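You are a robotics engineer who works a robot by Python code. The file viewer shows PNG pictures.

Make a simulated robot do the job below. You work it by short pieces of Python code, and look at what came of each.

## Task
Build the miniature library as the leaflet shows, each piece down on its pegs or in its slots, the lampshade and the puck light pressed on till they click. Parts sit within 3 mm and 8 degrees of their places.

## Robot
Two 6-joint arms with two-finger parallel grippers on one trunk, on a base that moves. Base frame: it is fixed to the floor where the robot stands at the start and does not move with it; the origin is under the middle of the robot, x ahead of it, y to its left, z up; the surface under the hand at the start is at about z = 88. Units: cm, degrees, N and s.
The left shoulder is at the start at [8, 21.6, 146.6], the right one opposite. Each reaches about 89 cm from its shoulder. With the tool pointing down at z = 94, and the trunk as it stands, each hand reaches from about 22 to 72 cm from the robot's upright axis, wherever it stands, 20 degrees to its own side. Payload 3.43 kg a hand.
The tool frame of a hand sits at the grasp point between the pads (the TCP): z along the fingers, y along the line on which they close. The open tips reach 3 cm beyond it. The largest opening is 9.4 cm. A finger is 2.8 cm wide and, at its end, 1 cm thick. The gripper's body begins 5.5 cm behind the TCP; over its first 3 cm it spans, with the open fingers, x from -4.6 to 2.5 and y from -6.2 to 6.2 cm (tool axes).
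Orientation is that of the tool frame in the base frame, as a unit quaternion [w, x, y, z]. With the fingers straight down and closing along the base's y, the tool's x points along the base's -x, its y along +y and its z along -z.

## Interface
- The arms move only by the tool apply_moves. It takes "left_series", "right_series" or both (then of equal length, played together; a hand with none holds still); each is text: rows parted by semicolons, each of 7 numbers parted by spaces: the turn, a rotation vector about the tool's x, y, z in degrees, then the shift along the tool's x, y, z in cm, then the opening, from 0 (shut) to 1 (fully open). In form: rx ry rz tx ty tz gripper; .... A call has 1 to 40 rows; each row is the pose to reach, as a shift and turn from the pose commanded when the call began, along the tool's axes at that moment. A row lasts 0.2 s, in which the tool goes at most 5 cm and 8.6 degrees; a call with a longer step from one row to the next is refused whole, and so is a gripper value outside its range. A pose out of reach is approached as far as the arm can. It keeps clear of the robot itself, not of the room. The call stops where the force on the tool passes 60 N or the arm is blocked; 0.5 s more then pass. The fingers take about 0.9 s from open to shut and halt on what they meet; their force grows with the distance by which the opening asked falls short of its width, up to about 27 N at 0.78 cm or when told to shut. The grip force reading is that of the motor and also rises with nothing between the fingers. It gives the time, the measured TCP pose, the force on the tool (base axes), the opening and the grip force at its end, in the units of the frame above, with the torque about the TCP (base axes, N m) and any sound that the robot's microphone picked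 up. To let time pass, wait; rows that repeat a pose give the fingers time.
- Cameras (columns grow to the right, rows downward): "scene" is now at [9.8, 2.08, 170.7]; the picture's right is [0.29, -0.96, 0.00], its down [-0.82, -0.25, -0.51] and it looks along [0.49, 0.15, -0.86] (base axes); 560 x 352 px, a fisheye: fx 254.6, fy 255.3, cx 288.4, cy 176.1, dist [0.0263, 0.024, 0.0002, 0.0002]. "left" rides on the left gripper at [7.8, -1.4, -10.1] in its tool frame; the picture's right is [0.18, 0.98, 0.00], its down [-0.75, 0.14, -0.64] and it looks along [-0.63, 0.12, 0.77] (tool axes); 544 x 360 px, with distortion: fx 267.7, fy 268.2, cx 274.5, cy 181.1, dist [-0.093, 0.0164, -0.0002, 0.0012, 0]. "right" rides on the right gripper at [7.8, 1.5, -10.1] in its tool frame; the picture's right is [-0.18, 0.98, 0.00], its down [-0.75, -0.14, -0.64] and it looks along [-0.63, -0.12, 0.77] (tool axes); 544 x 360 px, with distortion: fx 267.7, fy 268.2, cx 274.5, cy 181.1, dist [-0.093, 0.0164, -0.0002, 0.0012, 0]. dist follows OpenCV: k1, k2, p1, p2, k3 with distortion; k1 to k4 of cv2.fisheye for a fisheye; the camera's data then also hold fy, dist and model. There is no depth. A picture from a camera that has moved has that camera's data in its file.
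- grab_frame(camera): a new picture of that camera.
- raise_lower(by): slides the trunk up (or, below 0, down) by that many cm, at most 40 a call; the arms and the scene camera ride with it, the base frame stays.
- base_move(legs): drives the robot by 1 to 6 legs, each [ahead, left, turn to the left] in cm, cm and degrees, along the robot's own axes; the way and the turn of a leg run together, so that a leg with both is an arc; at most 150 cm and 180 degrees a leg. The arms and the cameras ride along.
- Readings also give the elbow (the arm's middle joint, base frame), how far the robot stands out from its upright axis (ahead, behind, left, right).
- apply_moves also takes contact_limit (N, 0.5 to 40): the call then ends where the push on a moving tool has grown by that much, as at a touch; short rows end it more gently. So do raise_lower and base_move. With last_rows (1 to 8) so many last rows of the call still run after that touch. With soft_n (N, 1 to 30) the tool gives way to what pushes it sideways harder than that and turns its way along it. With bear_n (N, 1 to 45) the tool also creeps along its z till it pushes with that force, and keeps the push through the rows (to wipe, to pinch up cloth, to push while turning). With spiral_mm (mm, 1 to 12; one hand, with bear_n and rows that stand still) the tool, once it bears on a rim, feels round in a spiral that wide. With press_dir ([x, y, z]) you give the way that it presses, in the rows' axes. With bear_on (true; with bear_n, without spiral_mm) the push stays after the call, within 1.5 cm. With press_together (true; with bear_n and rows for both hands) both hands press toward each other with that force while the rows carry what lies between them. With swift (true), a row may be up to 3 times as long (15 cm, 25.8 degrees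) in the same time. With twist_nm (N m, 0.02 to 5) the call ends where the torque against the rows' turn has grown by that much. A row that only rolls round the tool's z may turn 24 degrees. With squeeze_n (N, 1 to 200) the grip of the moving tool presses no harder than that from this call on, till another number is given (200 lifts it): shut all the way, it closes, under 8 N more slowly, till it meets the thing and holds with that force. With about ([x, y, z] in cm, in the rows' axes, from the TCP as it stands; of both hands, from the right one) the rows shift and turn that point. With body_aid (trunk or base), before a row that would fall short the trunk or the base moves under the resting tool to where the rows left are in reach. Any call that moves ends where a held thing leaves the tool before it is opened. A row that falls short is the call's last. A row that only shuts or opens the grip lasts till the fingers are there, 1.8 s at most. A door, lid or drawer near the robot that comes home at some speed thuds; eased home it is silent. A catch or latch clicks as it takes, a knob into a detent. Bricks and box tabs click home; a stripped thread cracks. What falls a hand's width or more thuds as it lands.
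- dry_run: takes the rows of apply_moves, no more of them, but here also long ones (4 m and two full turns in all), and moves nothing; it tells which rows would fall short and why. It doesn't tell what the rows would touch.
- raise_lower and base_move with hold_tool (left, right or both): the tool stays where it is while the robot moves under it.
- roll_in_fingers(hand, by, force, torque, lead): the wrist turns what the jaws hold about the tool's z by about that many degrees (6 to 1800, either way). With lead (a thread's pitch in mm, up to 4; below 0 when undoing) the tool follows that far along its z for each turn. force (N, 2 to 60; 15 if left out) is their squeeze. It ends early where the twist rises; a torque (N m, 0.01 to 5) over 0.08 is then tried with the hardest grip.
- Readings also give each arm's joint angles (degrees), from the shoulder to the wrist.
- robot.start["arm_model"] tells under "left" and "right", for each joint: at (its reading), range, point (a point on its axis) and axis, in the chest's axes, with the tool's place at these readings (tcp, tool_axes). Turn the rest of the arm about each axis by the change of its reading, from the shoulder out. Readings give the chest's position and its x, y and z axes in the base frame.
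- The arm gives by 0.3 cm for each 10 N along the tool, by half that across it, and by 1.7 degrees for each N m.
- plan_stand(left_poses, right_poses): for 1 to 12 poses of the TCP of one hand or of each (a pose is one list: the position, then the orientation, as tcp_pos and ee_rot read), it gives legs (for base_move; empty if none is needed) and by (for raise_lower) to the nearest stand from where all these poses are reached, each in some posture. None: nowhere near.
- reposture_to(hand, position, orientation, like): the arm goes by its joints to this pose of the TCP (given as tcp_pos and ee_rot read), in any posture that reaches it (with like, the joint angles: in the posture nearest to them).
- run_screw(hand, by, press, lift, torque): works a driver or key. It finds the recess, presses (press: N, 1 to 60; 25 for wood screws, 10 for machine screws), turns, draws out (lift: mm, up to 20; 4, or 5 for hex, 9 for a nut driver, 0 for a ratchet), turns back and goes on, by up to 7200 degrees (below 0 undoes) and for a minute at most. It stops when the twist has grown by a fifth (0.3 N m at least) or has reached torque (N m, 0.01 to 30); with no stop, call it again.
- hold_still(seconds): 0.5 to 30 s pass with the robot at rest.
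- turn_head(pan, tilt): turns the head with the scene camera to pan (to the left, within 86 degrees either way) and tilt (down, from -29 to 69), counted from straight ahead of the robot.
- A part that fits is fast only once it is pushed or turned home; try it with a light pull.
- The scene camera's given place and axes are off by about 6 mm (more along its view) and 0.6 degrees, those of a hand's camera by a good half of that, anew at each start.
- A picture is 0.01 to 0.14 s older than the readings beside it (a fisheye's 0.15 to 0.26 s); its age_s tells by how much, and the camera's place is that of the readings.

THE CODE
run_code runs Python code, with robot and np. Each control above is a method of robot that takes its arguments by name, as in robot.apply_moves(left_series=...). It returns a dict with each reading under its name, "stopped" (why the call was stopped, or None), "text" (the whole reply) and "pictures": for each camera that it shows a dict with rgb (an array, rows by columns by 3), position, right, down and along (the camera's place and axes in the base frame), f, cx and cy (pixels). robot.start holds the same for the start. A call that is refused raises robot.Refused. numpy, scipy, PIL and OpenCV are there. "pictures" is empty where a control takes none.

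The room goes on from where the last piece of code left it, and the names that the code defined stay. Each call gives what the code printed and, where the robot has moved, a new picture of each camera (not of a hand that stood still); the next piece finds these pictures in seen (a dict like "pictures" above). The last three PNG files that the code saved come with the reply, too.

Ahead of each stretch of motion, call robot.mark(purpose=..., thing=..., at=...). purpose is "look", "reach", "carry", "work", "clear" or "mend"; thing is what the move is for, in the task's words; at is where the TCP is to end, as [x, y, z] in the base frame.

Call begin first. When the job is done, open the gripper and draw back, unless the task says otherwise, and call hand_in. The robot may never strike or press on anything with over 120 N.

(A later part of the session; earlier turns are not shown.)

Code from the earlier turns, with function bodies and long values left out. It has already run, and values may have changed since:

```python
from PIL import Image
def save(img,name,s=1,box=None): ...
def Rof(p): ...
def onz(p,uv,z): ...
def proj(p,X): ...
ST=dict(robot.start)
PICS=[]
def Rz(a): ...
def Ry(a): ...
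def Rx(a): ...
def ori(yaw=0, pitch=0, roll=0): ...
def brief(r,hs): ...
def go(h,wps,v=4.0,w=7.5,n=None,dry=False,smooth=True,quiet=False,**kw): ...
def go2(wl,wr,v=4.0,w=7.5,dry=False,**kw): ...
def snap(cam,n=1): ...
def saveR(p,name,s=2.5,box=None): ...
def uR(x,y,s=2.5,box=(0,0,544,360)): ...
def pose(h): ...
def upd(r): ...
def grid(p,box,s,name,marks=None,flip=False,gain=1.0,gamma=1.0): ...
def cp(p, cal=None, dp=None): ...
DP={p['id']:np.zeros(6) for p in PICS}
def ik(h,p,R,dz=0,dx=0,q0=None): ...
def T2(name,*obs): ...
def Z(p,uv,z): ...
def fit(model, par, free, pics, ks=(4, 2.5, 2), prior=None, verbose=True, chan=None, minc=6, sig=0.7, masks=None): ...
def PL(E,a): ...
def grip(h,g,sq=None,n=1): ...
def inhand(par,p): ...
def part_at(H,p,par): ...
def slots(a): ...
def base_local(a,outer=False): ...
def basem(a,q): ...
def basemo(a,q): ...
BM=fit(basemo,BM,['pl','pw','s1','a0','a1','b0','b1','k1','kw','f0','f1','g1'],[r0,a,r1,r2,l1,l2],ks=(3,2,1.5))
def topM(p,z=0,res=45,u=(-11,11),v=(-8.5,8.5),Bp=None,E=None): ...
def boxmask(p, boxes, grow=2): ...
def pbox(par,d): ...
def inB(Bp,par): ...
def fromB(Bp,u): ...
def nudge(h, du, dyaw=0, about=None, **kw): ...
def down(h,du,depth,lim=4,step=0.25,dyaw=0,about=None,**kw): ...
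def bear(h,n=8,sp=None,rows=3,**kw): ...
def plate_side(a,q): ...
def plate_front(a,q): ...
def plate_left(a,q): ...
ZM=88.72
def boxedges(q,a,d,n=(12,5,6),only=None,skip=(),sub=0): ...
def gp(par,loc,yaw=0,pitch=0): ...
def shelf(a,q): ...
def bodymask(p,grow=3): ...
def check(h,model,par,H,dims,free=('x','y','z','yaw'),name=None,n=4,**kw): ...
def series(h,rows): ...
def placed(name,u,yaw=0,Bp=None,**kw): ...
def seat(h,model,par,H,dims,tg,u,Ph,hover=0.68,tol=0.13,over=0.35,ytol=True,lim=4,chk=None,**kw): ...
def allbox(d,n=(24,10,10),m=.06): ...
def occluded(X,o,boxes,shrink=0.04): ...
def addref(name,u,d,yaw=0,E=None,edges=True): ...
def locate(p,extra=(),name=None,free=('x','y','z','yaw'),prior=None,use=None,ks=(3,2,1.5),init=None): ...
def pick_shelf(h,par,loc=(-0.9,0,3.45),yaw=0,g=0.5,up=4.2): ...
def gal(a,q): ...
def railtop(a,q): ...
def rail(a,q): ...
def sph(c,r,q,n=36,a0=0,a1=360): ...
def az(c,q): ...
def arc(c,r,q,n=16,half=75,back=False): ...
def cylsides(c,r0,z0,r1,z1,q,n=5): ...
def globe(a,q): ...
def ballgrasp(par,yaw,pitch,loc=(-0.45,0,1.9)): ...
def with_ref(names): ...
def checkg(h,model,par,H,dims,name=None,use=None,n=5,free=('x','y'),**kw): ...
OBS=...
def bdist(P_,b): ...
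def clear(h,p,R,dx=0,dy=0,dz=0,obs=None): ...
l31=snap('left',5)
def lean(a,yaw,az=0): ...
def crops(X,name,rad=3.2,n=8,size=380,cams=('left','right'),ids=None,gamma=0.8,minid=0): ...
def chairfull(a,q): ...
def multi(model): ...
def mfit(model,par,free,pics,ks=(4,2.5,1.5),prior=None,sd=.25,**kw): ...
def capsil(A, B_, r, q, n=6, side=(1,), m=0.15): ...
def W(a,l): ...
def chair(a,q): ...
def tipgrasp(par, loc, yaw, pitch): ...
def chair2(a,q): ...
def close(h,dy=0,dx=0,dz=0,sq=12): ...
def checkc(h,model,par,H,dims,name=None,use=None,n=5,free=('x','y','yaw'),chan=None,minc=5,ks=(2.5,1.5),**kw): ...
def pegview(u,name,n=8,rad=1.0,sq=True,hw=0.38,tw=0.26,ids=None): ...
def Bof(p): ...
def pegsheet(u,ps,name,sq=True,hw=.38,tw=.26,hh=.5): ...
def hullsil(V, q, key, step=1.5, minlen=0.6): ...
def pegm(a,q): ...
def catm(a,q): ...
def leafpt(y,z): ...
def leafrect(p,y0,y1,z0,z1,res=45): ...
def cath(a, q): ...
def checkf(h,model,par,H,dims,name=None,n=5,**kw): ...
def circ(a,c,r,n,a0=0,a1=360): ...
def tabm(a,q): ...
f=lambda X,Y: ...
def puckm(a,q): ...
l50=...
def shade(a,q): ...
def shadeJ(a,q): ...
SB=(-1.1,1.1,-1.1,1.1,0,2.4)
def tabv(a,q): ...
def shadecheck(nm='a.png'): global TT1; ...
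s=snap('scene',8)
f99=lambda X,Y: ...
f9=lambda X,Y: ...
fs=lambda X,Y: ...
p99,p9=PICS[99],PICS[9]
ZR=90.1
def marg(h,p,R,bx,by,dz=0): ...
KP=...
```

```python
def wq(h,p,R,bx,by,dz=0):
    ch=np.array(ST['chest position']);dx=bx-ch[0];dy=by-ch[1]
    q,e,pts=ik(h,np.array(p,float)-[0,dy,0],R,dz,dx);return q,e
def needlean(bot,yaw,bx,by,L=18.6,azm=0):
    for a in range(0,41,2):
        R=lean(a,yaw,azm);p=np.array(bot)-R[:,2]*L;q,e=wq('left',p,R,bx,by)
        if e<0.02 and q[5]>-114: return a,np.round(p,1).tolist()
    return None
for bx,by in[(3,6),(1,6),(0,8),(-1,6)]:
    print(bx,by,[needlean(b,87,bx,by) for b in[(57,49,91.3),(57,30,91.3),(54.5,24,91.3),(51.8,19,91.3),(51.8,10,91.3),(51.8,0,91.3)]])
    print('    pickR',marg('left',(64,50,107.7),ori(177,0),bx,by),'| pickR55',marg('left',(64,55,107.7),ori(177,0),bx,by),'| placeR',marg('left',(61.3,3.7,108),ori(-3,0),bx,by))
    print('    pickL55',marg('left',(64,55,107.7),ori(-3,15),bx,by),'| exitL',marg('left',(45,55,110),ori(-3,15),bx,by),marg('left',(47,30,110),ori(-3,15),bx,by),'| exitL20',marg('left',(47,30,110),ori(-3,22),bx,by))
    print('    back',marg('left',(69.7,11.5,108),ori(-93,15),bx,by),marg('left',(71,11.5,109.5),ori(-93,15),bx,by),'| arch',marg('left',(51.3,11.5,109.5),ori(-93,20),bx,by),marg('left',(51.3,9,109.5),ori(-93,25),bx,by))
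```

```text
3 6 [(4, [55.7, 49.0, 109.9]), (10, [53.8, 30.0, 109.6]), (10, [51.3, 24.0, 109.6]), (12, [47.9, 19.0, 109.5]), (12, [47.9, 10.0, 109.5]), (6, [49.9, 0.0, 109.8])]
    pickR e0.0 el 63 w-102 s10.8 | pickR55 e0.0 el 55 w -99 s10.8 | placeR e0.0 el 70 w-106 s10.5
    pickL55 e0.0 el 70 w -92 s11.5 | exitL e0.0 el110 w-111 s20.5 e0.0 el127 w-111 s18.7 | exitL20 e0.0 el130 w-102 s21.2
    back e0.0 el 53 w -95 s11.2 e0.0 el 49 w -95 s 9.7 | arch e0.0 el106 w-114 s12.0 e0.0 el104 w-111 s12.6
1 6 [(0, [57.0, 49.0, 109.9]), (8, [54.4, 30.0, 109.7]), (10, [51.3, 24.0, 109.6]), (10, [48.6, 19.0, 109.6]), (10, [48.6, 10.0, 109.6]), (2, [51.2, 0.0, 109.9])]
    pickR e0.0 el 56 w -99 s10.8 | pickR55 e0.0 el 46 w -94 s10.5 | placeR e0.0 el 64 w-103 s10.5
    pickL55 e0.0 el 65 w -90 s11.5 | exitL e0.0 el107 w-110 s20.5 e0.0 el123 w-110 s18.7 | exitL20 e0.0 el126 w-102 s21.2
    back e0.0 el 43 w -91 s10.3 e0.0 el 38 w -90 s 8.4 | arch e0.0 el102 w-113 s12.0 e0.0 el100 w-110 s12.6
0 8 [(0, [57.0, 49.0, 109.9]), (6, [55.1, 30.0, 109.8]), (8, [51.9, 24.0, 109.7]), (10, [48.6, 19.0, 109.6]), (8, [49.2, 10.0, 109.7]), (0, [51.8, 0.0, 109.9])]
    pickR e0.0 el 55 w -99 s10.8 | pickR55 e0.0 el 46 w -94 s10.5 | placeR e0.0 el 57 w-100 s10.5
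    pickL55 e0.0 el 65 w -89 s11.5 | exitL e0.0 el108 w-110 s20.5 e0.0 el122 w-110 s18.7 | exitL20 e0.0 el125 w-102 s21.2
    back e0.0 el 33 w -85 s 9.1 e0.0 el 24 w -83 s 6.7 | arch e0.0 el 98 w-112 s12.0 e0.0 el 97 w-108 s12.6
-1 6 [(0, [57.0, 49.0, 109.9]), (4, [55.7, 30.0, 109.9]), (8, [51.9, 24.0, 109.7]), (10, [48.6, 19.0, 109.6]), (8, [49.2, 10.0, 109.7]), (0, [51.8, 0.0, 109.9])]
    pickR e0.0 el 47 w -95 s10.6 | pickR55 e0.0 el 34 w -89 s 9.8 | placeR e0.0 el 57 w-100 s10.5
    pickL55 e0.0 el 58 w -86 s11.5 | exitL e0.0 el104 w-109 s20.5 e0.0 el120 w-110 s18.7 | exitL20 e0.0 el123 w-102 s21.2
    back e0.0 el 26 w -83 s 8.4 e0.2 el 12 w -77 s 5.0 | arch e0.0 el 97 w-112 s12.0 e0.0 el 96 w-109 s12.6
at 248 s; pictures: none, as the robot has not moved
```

```python
p,R=pose('right')
robot.mark(purpose='clear',thing='lampshade',at=[58,-14,101])
grip('right',0.34)
addref('shade',(-3.45,-3.81,2.6),SB,edges=False)
w=[(p-R[:,2]*3.5,R,0.34),((56,-2,101.5),ori(15,6),0.34),((58,-14,101),ori(45,5),0.4)]
r=go('right',w,dry=True)
if 'every row' in r['text']:
    go('right',w)
    r44=snap('right',4);saveR(r44,'a.png',2.5)
    ch=ST['chest position'];print(ch)
    robot.mark(purpose='reach',thing='side wall',at=[63,50,108])
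    r=upd(robot.base_move(legs=[[1-ch[0],6-ch[1],0]],hold_tool='both'));brief(r,['left','right']);print(ST['robot x, y, heading'],ST['chest position'])
    s=snap('scene',6);save(s,'b.png',2.5)
```

```text
right p [56.66  6.68 96.34] yaw/roll/pitch [-0.25  0.07  5.85] F [-0.4, -0.2, 0.5] T [-0.04, 0.0, -0.01] w 3.15 gf 0.0
  t 249.1 stopped: None ["right joints allow a turn about the tool's z of: [130.0, -210.0]"]
9 every row is in reach
right p [ 57.95 -14.26 101.05] yaw/roll/pitch [44.88 -0.06  5.2 ] F [0.0, -0.8, 0.1] T [0.02, 0.02, -0.01] w 3.77 gf 0.0
  t 251.5 stopped: None ["right joints allow a turn about the tool's z of: [220.0, -120.0]"]
[23.11, 7.92, 150.67]
left p [ 61.92  28.18 103.92] yaw/roll/pitch [ 0.62 -0.23 14.87] F [0.3, -0.1, -0.4] T [-0.02, 0.02, -0.01] w 2.36 gf 0.0
right p [ 58.24 -13.96 100.95] yaw/roll/pitch [45.27 -0.01  5.02] F [-1.1, 0.0, 0.3] T [0.0, 0.0, 0.0] w 3.77 gf 0.1
  t 256.7 stopped: None []
[0.71, 6.16, 0.2] [1.27, 6.04, 150.74]
at 257 s; pictures: scene, right, left, a.png, b.png
```

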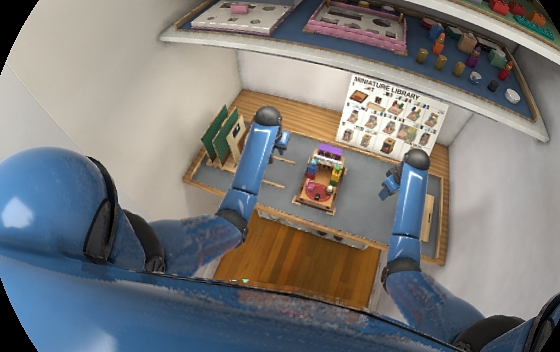

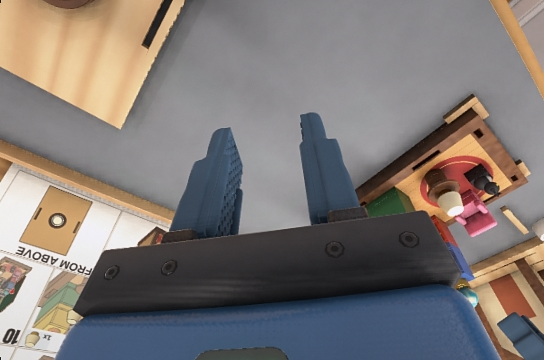

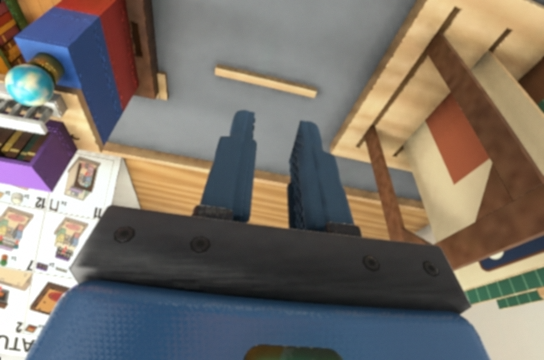

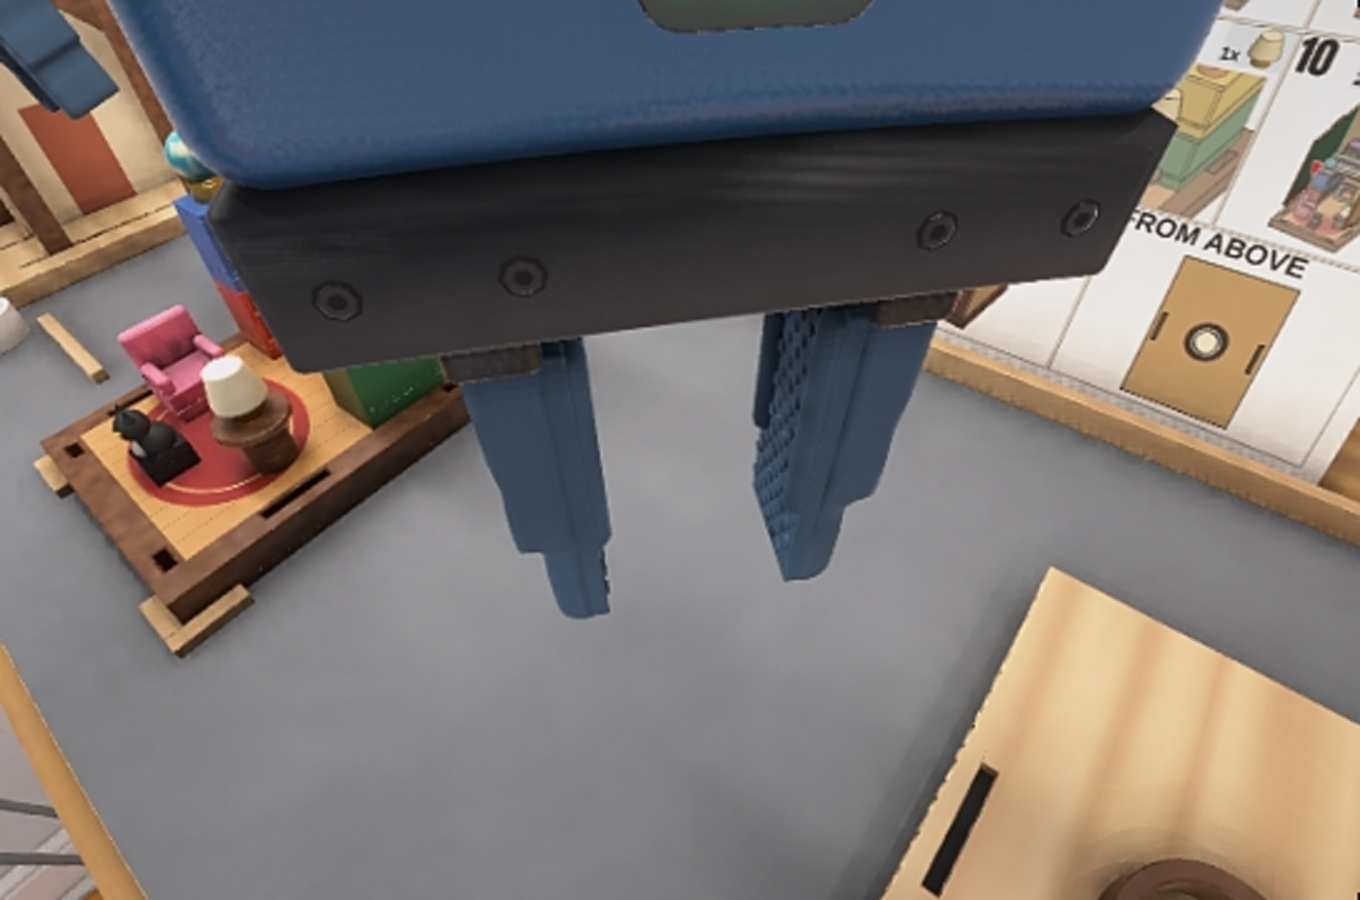

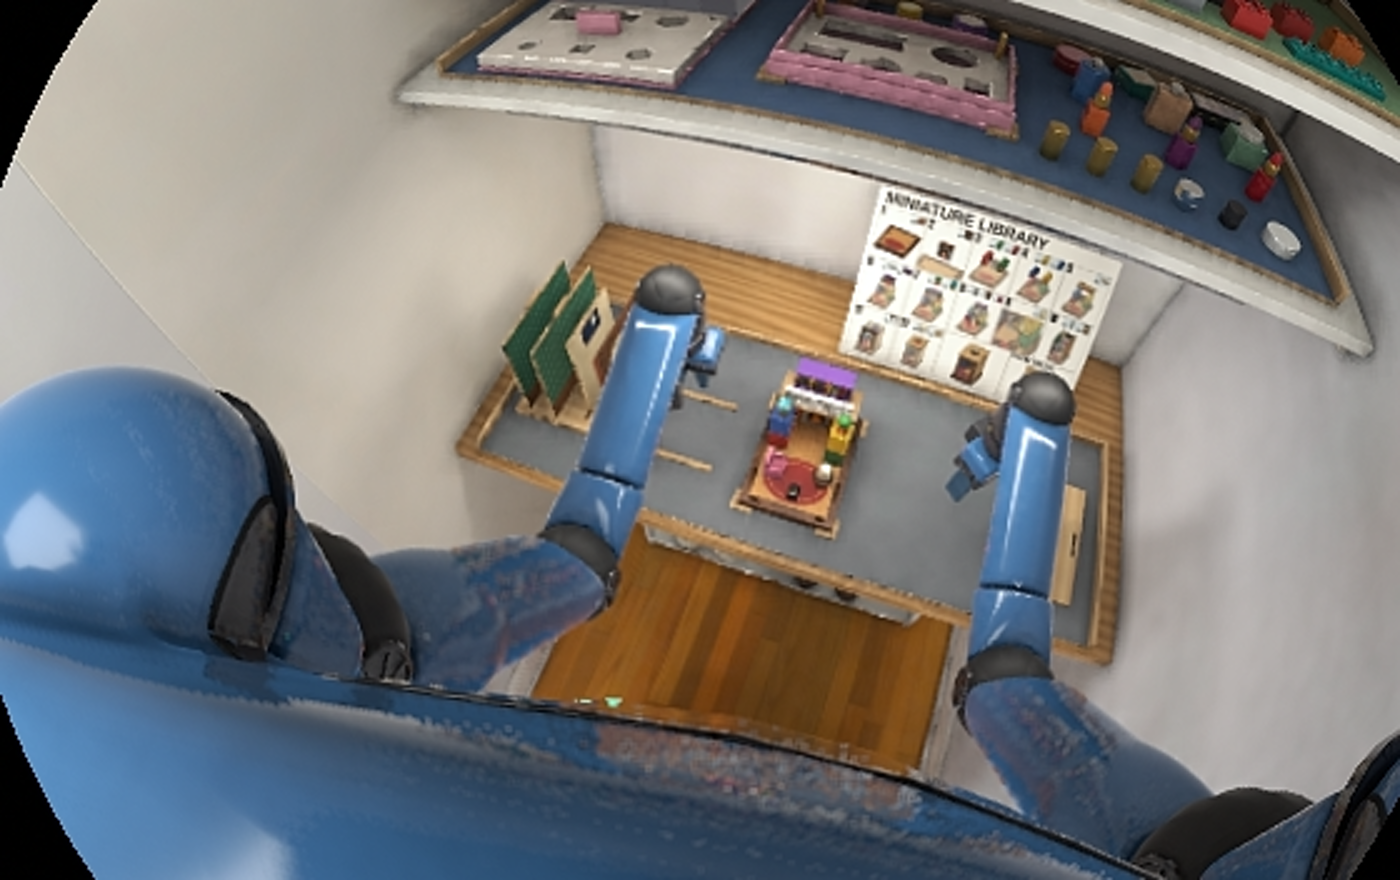

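```python
robot.mark(purpose='reach',thing='side wall',at=[63,50,108])
wl=[((55,34,110),ori(-1,15),0.3),((52,50.1,111),ori(-3,15),0.32)]
wr=[((58,-19,105),ori(82,40),0.5)]
for pp,RR,g in wl: clear('left',pp,RR)
clear('right',*wr[0][:2])
r=go2(wl,wr,dry=True)
if 'every row' in r['text']:
    go2(wl,wr)
    l55=snap('left',6);saveR(l55,'a.png',2.5)
    r45=snap('right',6);saveR(r45,'b.png',2.5)
```

```text
left [ 55  34 110] err 0.00 [   9.   13.    0.  108.    3. -107.   -9.] {'shelf': 12.4, 'side': 22.1, 'back': 18.3, 'leaf': 40.6}
left [ 52.   50.1 111. ] err 0.00 [  31.   18.    0.  103.    9. -109.  -31.] {'shelf': 14.0, 'side': 18.2, 'back': 20.1, 'leaf': 53.8}
right [ 58 -19 105] err 0.00 [  19.   23.    0.   76.   41. -105.  -92.] {'shelf': 18.4, 'side': 77.0, 'back': 67.6, 'leaf': 27.2}
9 every row is in reach
left p [ 51.96  49.99 110.87] yaw/roll/pitch [-3.03 -0.16 14.89] F [-0.8, 0.2, -0.2] T [0.0, -0.02, 0.01] w 3.03 gf 0.0
right p [ 57.9  -18.94 104.86] yaw/roll/pitch [82.06 -0.25 40.16] F [-0.1, 0.2, -0.2] T [-0.06, 0.03, 0.05] w 4.62 gf 0.1
  t 259.4 stopped: None ["left joints allow a turn about the tool's z of: [140.0, -200.0]", "right joints allow a turn about the tool's z of: [260.0, -80.0]"]
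at 259 s; pictures: scene, right, left, a.png, b.png
```

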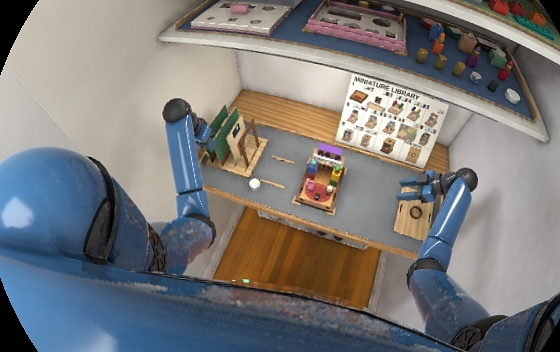

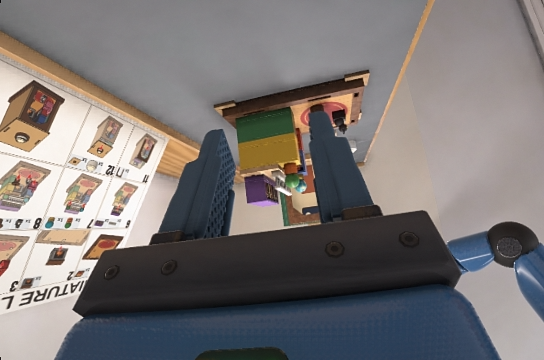

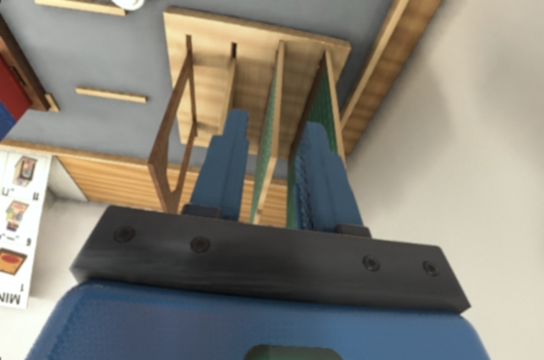

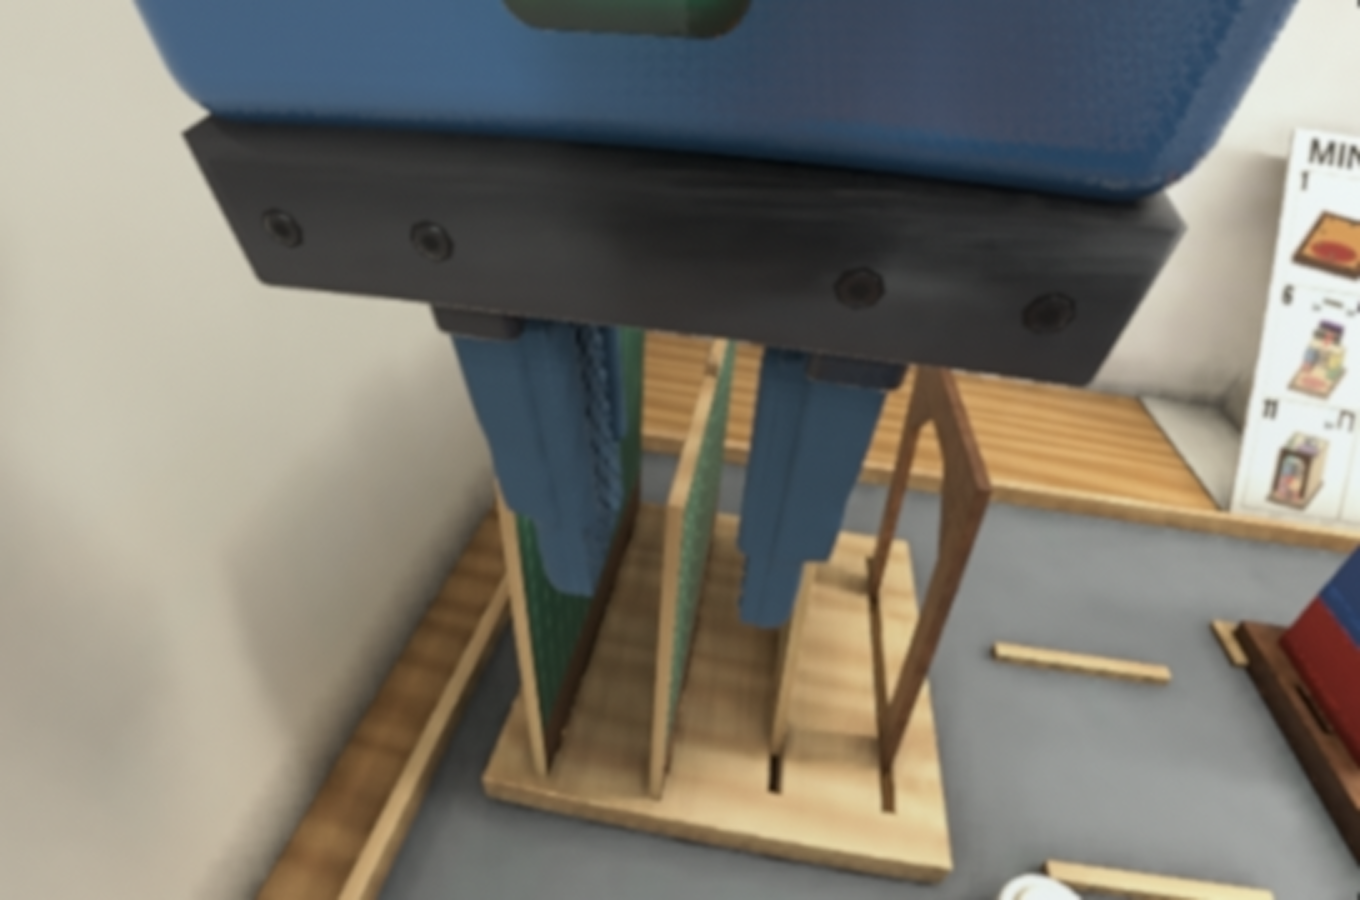

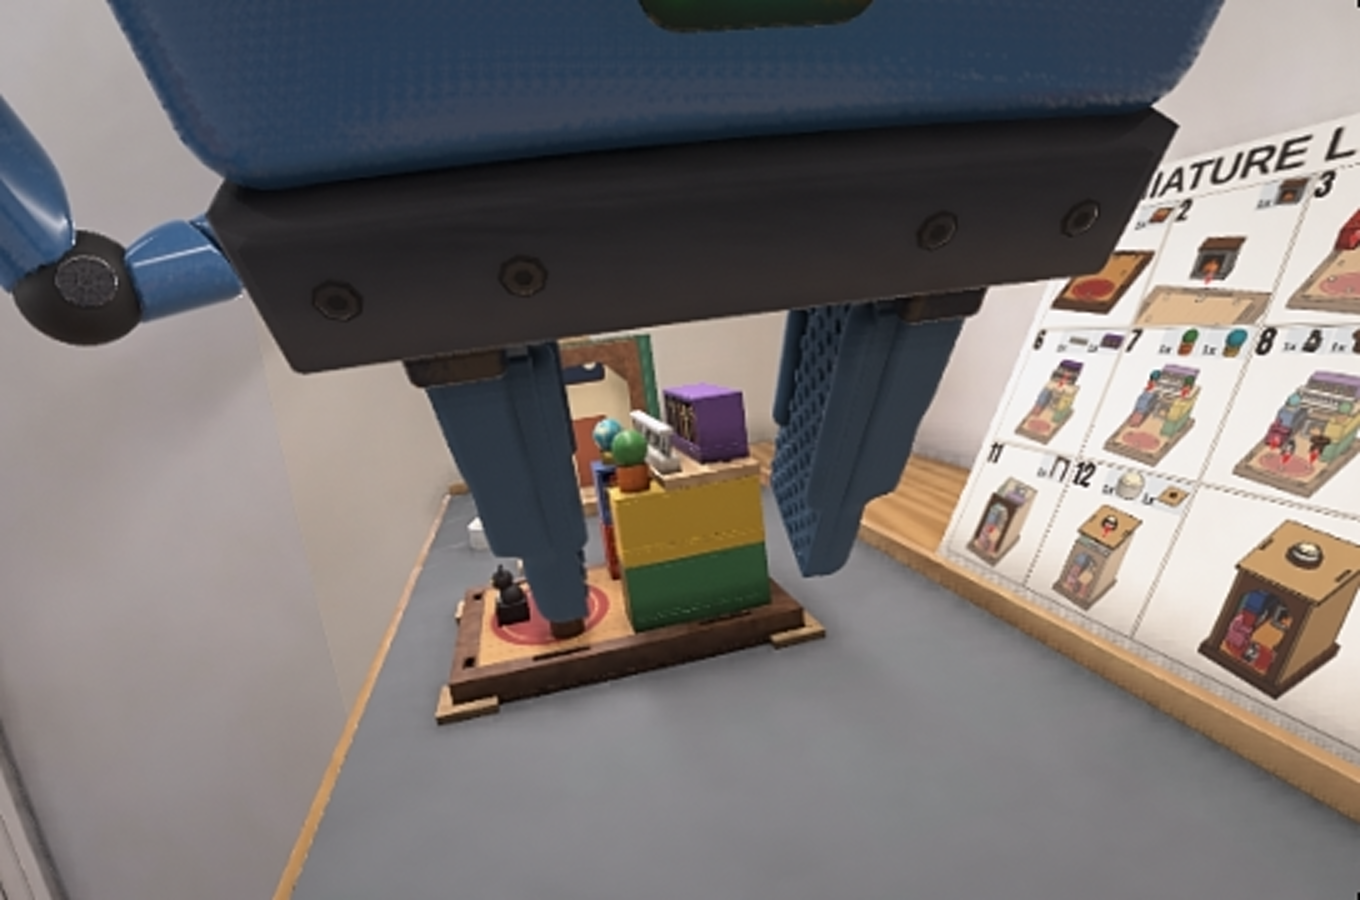

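```python
def pdims(a): return (-a['L'],a['L'],-a['t'],a['t'],0,a['Ht'])
def pedges(a,q,n=(24,2,22)):
    E=boxedges(q,a,pdims(a),n=n,skip=('x0z0','x1z0','x0z1','x1z1'))
    return PL(E,a)
PAN={'s2':dict(x=65.15,y=50.15,z=90.1,yaw=-2.8,rx=1.0,ry=0,L=9.15,t=.22,Ht=16.5,tag='s2'),
     's1':dict(x=65.4,y=55.15,z=90.1,yaw=-2.8,rx=1.0,ry=0,L=9.15,t=.22,Ht=16.5,tag='s1'),
     'bk':dict(x=64.95,y=45.1,z=90.1,yaw=-2.8,rx=-1.0,ry=0,L=5.85,t=.22,Ht=16.3,tag='bk'),
     'ar':dict(x=64.7,y=40.15,z=90.1,yaw=-2.8,rx=-1.5,ry=0,L=5.85,t=.22,Ht=16.3,tag='ar')}
OCC={}
def vis(key,E,q,others,grow=.35):
    if key not in OCC:
        bx=[]
        for o in others:
            d=pdims(o);c=np.array([o['x'],o['y'],o['z']])
            for z0,z1 in((0,4),(4,8),(8,12),(12,d[5])):
                cc=c+Rz(o['yaw'])@np.array([0,-np.sin(np.radians(o['rx']))*(z0+z1)/2,0])
                if o['tag']=='ar' and z1<13: bx+=[(cc,o['yaw'],(d[0],d[0]+1.7,d[2],d[3],z0,z1),-grow),(cc,o['yaw'],(d[1]-1.7,d[1],d[2],d[3],z0,z1),-grow)]
                else: bx.append((cc,o['yaw'],(*d[:4],z0,z1),-grow))
        OCC[key]=~occluded(E[:,:3],q['position'],bx) if bx else np.ones(len(E),bool)
    return E[OCC[key]]
def panel(a,q):
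    E=pedges(a,q)
    if a['tag']=='ar' : E=E[(E[:,2]>a['z']+.3)]
    return vis((q['id'],a['tag'],len(E)),E,q,[o for k,o in PAN.items() if k!=a['tag']])
def ov(p,name,box=None,s=3,models=None,gamma=.9):
    q=cp(p,dp=DP.get(p['id']));E=np.vstack([m(a,q) for m,a in models]);cc=(E[:,:3]-q['position'])@Rof(q);E=E[(cc[:,2]>1)&(np.hypot(cc[:,0],cc[:,1])<1.6*cc[:,2])]
    uv=proj(q,E[:,:3]);return grid(p,box or (0,0,544,260),s,name,uv,p['cam']!='scene',gamma=gamma)
M=[(panel,a) for a in PAN.values()]
ov(l55,'a.png',(130,0,370,240),4.2,M);ov(PICS[99],'b.png',(0,0,220,280),3.6,M);ov(PICS[9],'c.png',(324,0,544,280),3.6,M);None
```

```text
at 259 s; pictures: a.png, b.png, c.png
```

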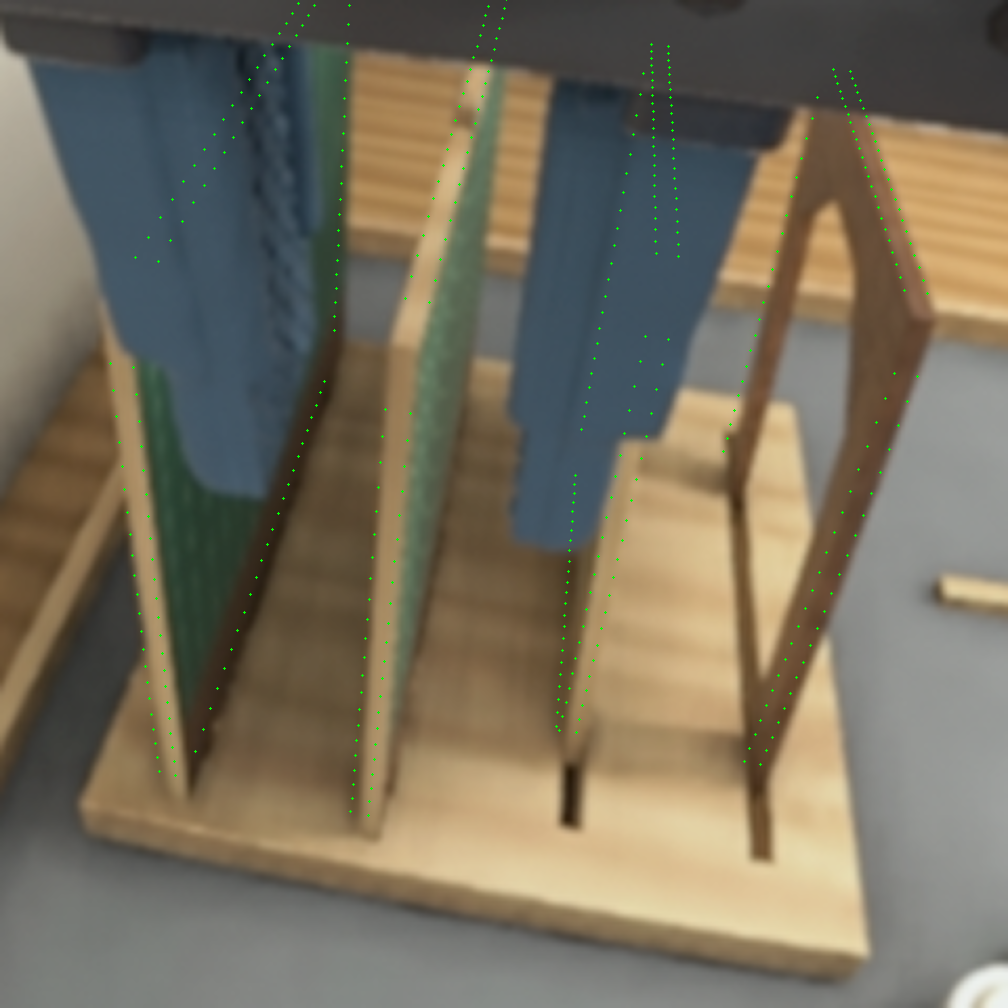

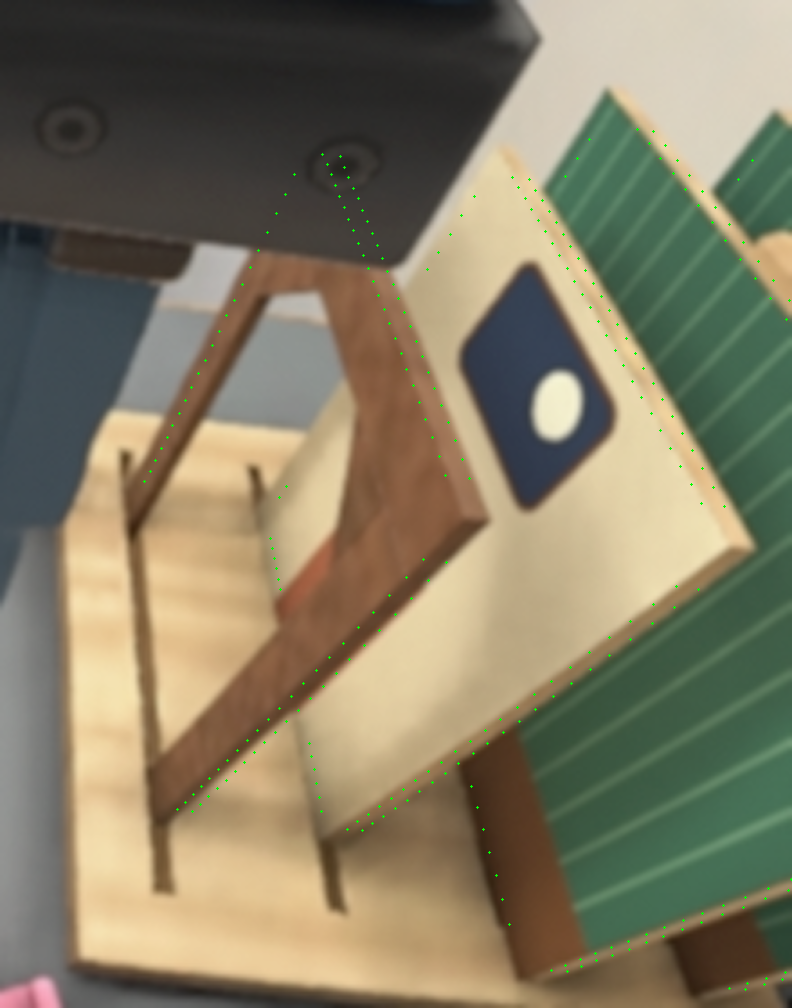

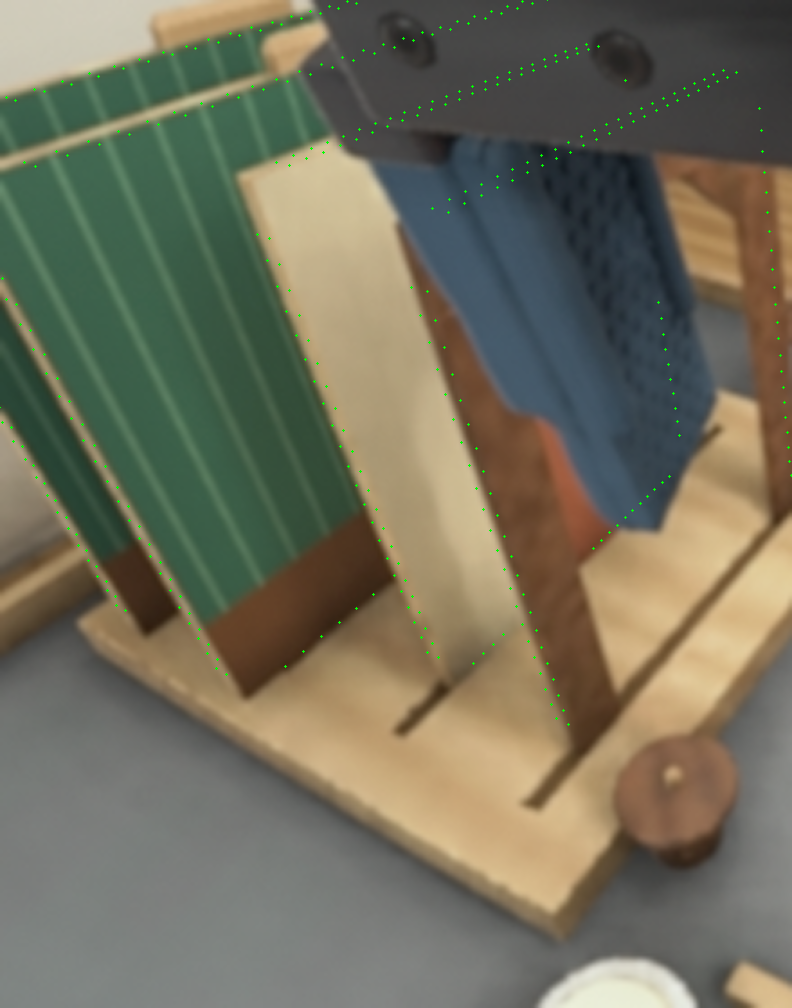

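```python
def unpack(a,k,q=None):
    d=dict(PAN[k]);o=np.array([a.get('d%s%d'%(c,q['id']),0) for c in'xyz']) if q is not None else np.zeros(3)
    d.update(x=a[k+'x']+o[0],y=a[k+'y']+o[1],z=a['z']+o[2]+a.get(k+'z',0),yaw=a['yaw'],rx=a[k+'rx'],ry=a[k+'ry'],t=a['t'],L=a['Ls' if k[0]=='s' else k+'L'],Ht=a['Hs' if k[0]=='s' else k+'H']);return d
def rackall(a,q):
    o=np.array([a.get('d%s%d'%(c,q['id']),0) for c in'xyz'])
    rb=dict(x=a['x']+o[0],y=a['y']+o[1],z=a['z']+o[2],yaw=a['yaw'],tag='rackb')
    E=PL(boxedges(q,rb,(-a['RL'],a['RL'],-a['RW'],a['RW'],ZM-a['z'],0),n=(16,16,2),skip=('x0y0','x0y1','x1y0','x1y1')),rb)
    E=vis((q['id'],'rackb',len(E)),E,q,list(PAN.values())+[dict(x=58.4,y=36.55,z=ZM,yaw=0,rx=0,L=1.6,t=1.6,Ht=2.6,tag='t')]*0)
    return np.vstack([E]+[panel(unpack(a,k,q),q) for k in PAN])
RA=dict(x=65.1,y=47.5,z=90.1,yaw=-2.8,RL=9.95,RW=10.0,t=.22,Ls=9.15,Hs=16.45,bkL=5.85,bkH=16.3,arL=5.85,arH=16.3)
for k,d in PAN.items(): RA.update({k+'x':d['x'],k+'y':d['y']-(.15 if k[0]=='s' else .2),k+'rx':d['rx']-(.6 if k[0]=='s' else 1.0),k+'ry':0.})
pr_=[l55,PICS[99],PICS[9],l50,l31,PICS[7]]
ex=['d%s%d'%(c,p['id']) for p in pr_ for c in'xyz']
for e in ex: RA[e]=0.
pri={**{e:.15 for e in ex},'z':.1,'t':.05,**{k+'ry':.5 for k in PAN},**{k+'rx':3 for k in PAN}}
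R1=fit(rackall,RA,ex+['x','y','yaw','RL','RW']+[k+c for k in PAN for c in('x','y','rx')],pr_,ks=(2.5,2),prior=pri,verbose=False)
R1=fit(rackall,R1,ex+['x','y','z','yaw','RL','RW','t','Ls','Hs','bkL','bkH','arL','arH']+[k+c for k in PAN for c in('x','y','rx','ry')],pr_,ks=(1.5,1.2),prior=pri)
M=[(rackall,R1)]
ov(l55,'a.png',(130,0,370,240),4.2,M);ov(PICS[99],'b.png',(0,0,220,280),3.6,M);ov(PICS[9],'c.png',(324,0,544,280),3.6,M);None
```

```text
dx145=-0.06(0.09) dy145=0.34(0.09) dz145=0.52(0.10) dx99=0.32(0.13) dy99=-0.01(0.07) dz99=0.53(0.10) dx9=0.12(0.08) dy9=0.01(0.07) dz9=0.48(0.09) dx124=0.06(0.09) dy124=-0.03(0.08) dz124=0.47(0.06) dx102=0.61(0.16) dy102=0.01(0.07) dz102=0.42(0.08) dx7=-0.17(0.09) dy7=-0.02(0.08) dz7=0.59(0.10) x=64.89(0.10) y=47.05(0.09) z=90.05(0.02) yaw=-2.77(0.04) RL=9.87(0.04) RW=9.86(0.04) t=0.25(0.00) Ls=9.22(0.03) Hs=16.39(0.06) bkL=5.93(0.03) bkH=16.16(0.07) arL=5.90(0.02) arH=16.15(0.06) s2x=64.95(0.10) s2y=49.48(0.09) s2rx=0.04(0.07) s2ry=-0.05(0.10) s1x=65.20(0.10) s1y=54.36(0.10) s1rx=-0.18(0.08) s1ry=-0.20(0.12) bkx=64.72(0.10) bky=44.55(0.08) bkrx=-2.10(0.15) bkry=0.08(0.09) arx=64.49(0.10) ary=39.65(0.07) arrx=-2.75(0.07) arry=0.19(0.08) | rms [(275, 0.28), (247, 0.26), (199, 0.31), (75, 0.31), (72, 0.3), (109, 0.25)]
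at 259 s; pictures: a.png, b.png, c.png
```

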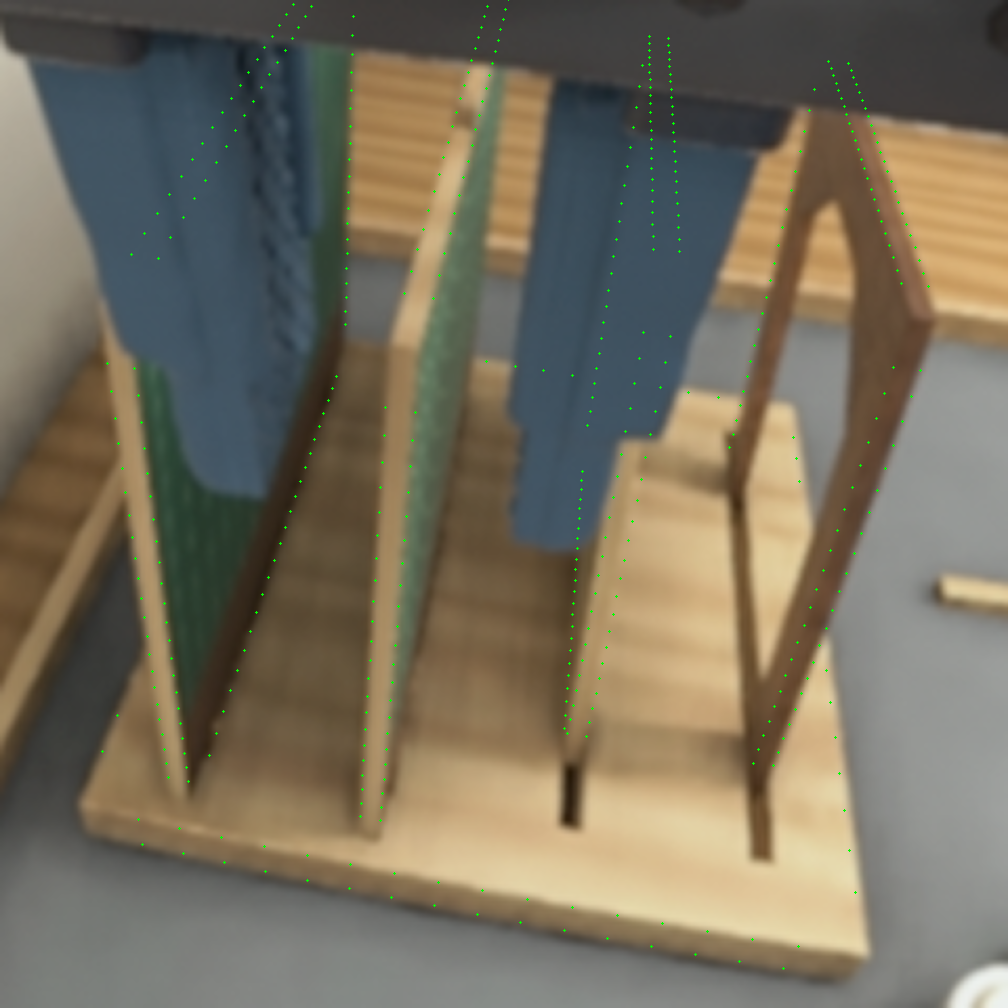

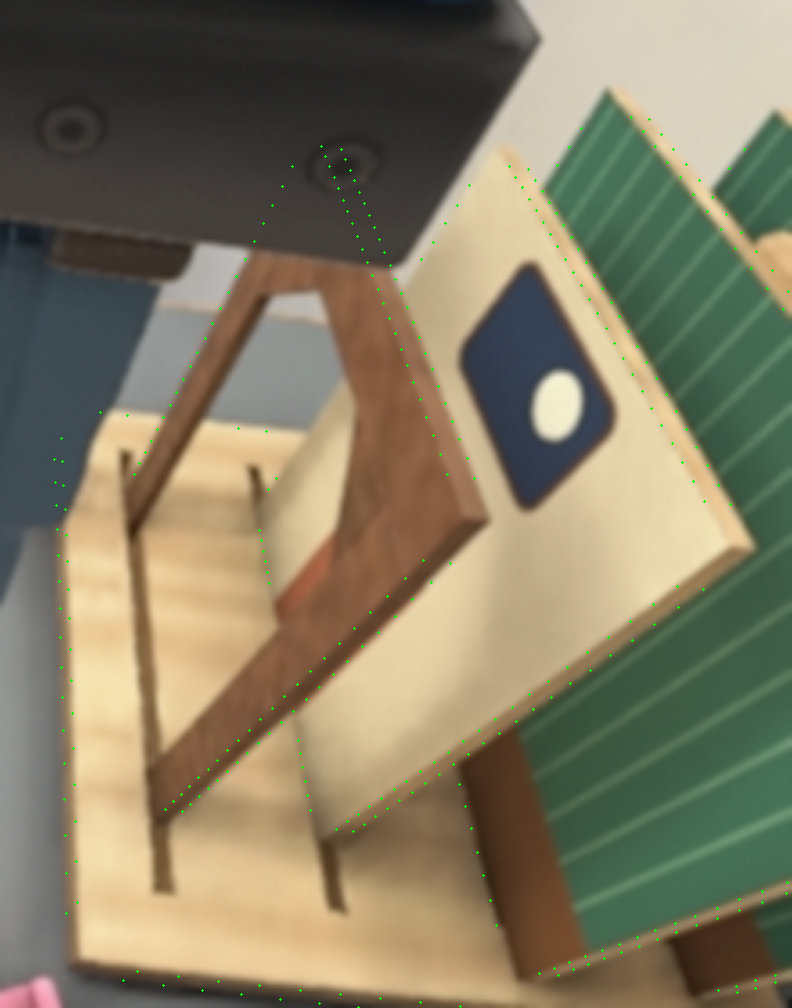

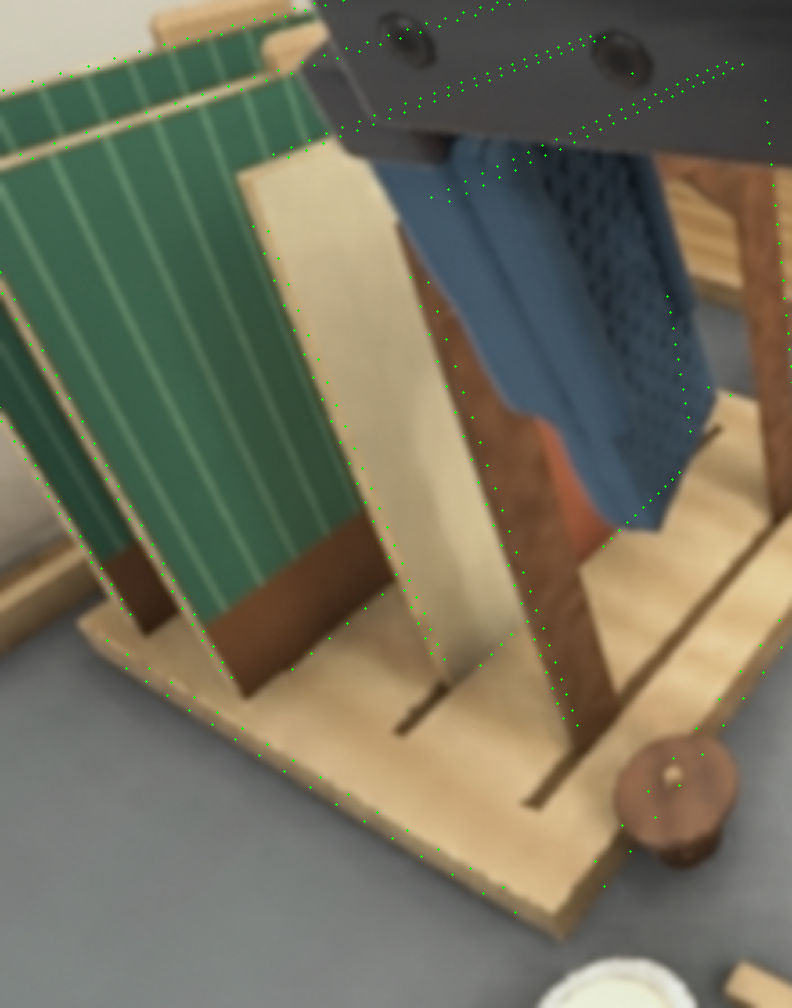

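```python
ex2=[e for e in ex if not e.startswith('dz')]
R2_=dict(R1)
for e in ex:
    if e.startswith('dz'): R2_[e]=0.
for k in PAN: R2_[k+'y']+=.35
R2_.update(y=R1['y']+.3,Hs=16.6,Ls=9.3,RL=10,RW=10,bkH=16.4,arH=16.4,dy145=0)
R2_=fit(rackall,R2_,ex2+['x','y','yaw','RL','RW']+[k+c for k in PAN for c in('x','y','rx')],pr_,ks=(2.5,2),prior=pri,verbose=False)
R2_=fit(rackall,R2_,ex2+['x','y','z','yaw','RL','RW','t','Ls','Hs','bkL','bkH','arL','arH']+[k+c for k in PAN for c in('x','y','rx')],pr_,ks=(1.5,1.2),prior=pri)
M=[(rackall,R2_)]
ov(l55,'a.png',(130,0,370,240),4.2,M)
for nm,a in(('R1',R1),('R2',R2_)):
    d=unpack(a,'s2',l55);print(nm,W(d,(-d['L'],0,d['Ht'])),W(d,(0,0,d['Ht'])),W(d,(0,0,0)))
# top tab and roof slots
q=cp(PICS[9]);d=unpack(R2_,'s1',PICS[9])
def onplane(p,uv,d,y=0):
    q=cp(p,dp=DP.get(p['id']));A=q['position'];Bq=onz(q,uv,A[2]-10);R=Rz(d['yaw'])@Ry(d.get('ry',0))@Rx(d.get('rx',0));o=np.array([d['x'],d['y'],d['z']])
    a_=(A-o)@R;b_=(Bq-o)@R;t=(y-a_[1])/(b_[1]-a_[1]);return a_+t*(b_-a_)
g9=lambda X,Y:(544-X/3.6-.5,280-Y/3.6-.5)
print('tab s1',[onplane(PICS[9],g9(*c),d,-.25) for c in[(165,53),(157,22),(293,13)]]);d=unpack(R2_,'s2',PICS[9]);print('tab s2',[onplane(PICS[9],g9(*c),d,-.25) for c in[(280,74),(272,45)]])
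```

```text
dx145=0.04(0.07) dy145=-0.15(0.06) dx99=0.26(0.08) dy99=-0.05(0.06) dx9=0.13(0.07) dy9=0.11(0.06) dx124=0.08(0.07) dy124=0.04(0.06) dx102=0.23(0.08) dy102=-0.18(0.06) dx7=0.03(0.07) dy7=0.16(0.06) x=65.03(0.07) y=47.44(0.07) z=90.06(0.02) yaw=-2.86(0.04) RL=10.22(0.02) RW=10.11(0.02) t=0.25(0.00) Ls=9.31(0.01) Hs=16.60(0.02) bkL=5.92(0.02) bkH=16.25(0.03) arL=5.99(0.02) arH=16.33(0.02) s2x=65.00(0.07) s2y=49.90(0.06) s2rx=-0.28(0.06) s1x=65.54(0.07) s1y=54.95(0.07) s1rx=-0.48(0.10) bkx=64.81(0.07) bky=45.14(0.07) bkrx=-1.84(0.14) arx=64.59(0.07) ary=40.08(0.07) arrx=-2.24(0.08) | rms [(274, 0.34), (174, 0.24), (158, 0.24), (41, 0.19), (63, 0.43), (90, 0.32)]
R1 [ 55.67  50.26 106.94] [ 64.87  49.81 106.95] [64.89 49.82 90.57]
R2 [ 55.73  50.29 106.66] [ 65.03  49.83 106.67] [65.04 49.75 90.06]
tab s1 [array([-1.91, -0.25, 16.56]), array([-1.83, -0.25, 17.4 ]), array([ 2.11, -0.25, 16.67])]
tab s2 [array([-1.65, -0.25, 16.71]), array([-1.63, -0.25, 17.45])]
at 259 s; pictures: a.png
```

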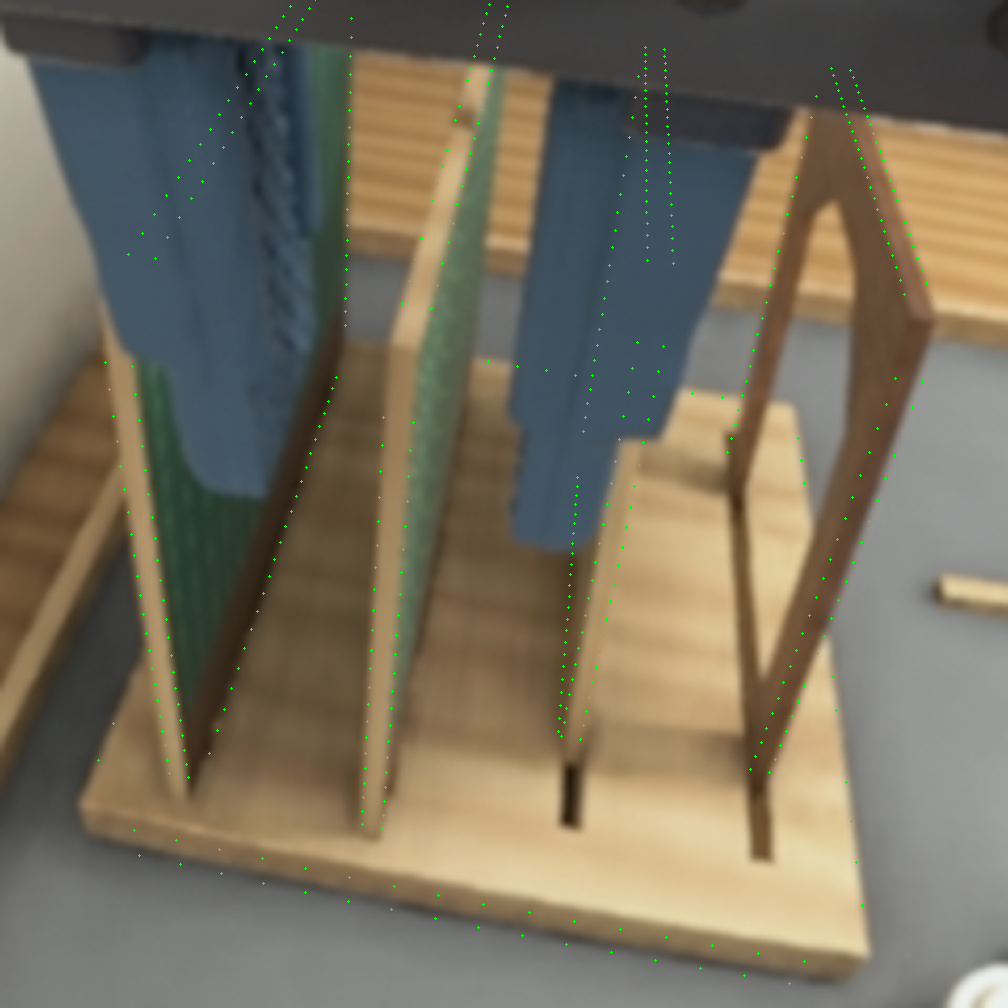

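```python
Bp=locate(r45,name='a.png',ks=(4,2.5,1.5))
off=np.array([Bp['x']-BM['x'],Bp['y']-BM['y'],Bp['z']-BM['z']]);print(off)
Ms=[]
for k in PAN:
    d=unpack(R2_,k);d.update(x=d['x']+off[0],y=d['y']+off[1],z=d['z']+off[2]);Ms.append((lambda a,q:pedges(a,q,(12,2,10)),d))
ov(r45,'b.png',(270,195,330,235),20,Ms);None
```

```text
x=60.22(0.01) y=10.05(0.03) z=90.69(0.01) yaw=-2.90(0.10) | rms [(543, 0.37)]
[-0.25 -0.01  0.13]
at 259 s; pictures: a.png, b.png
```

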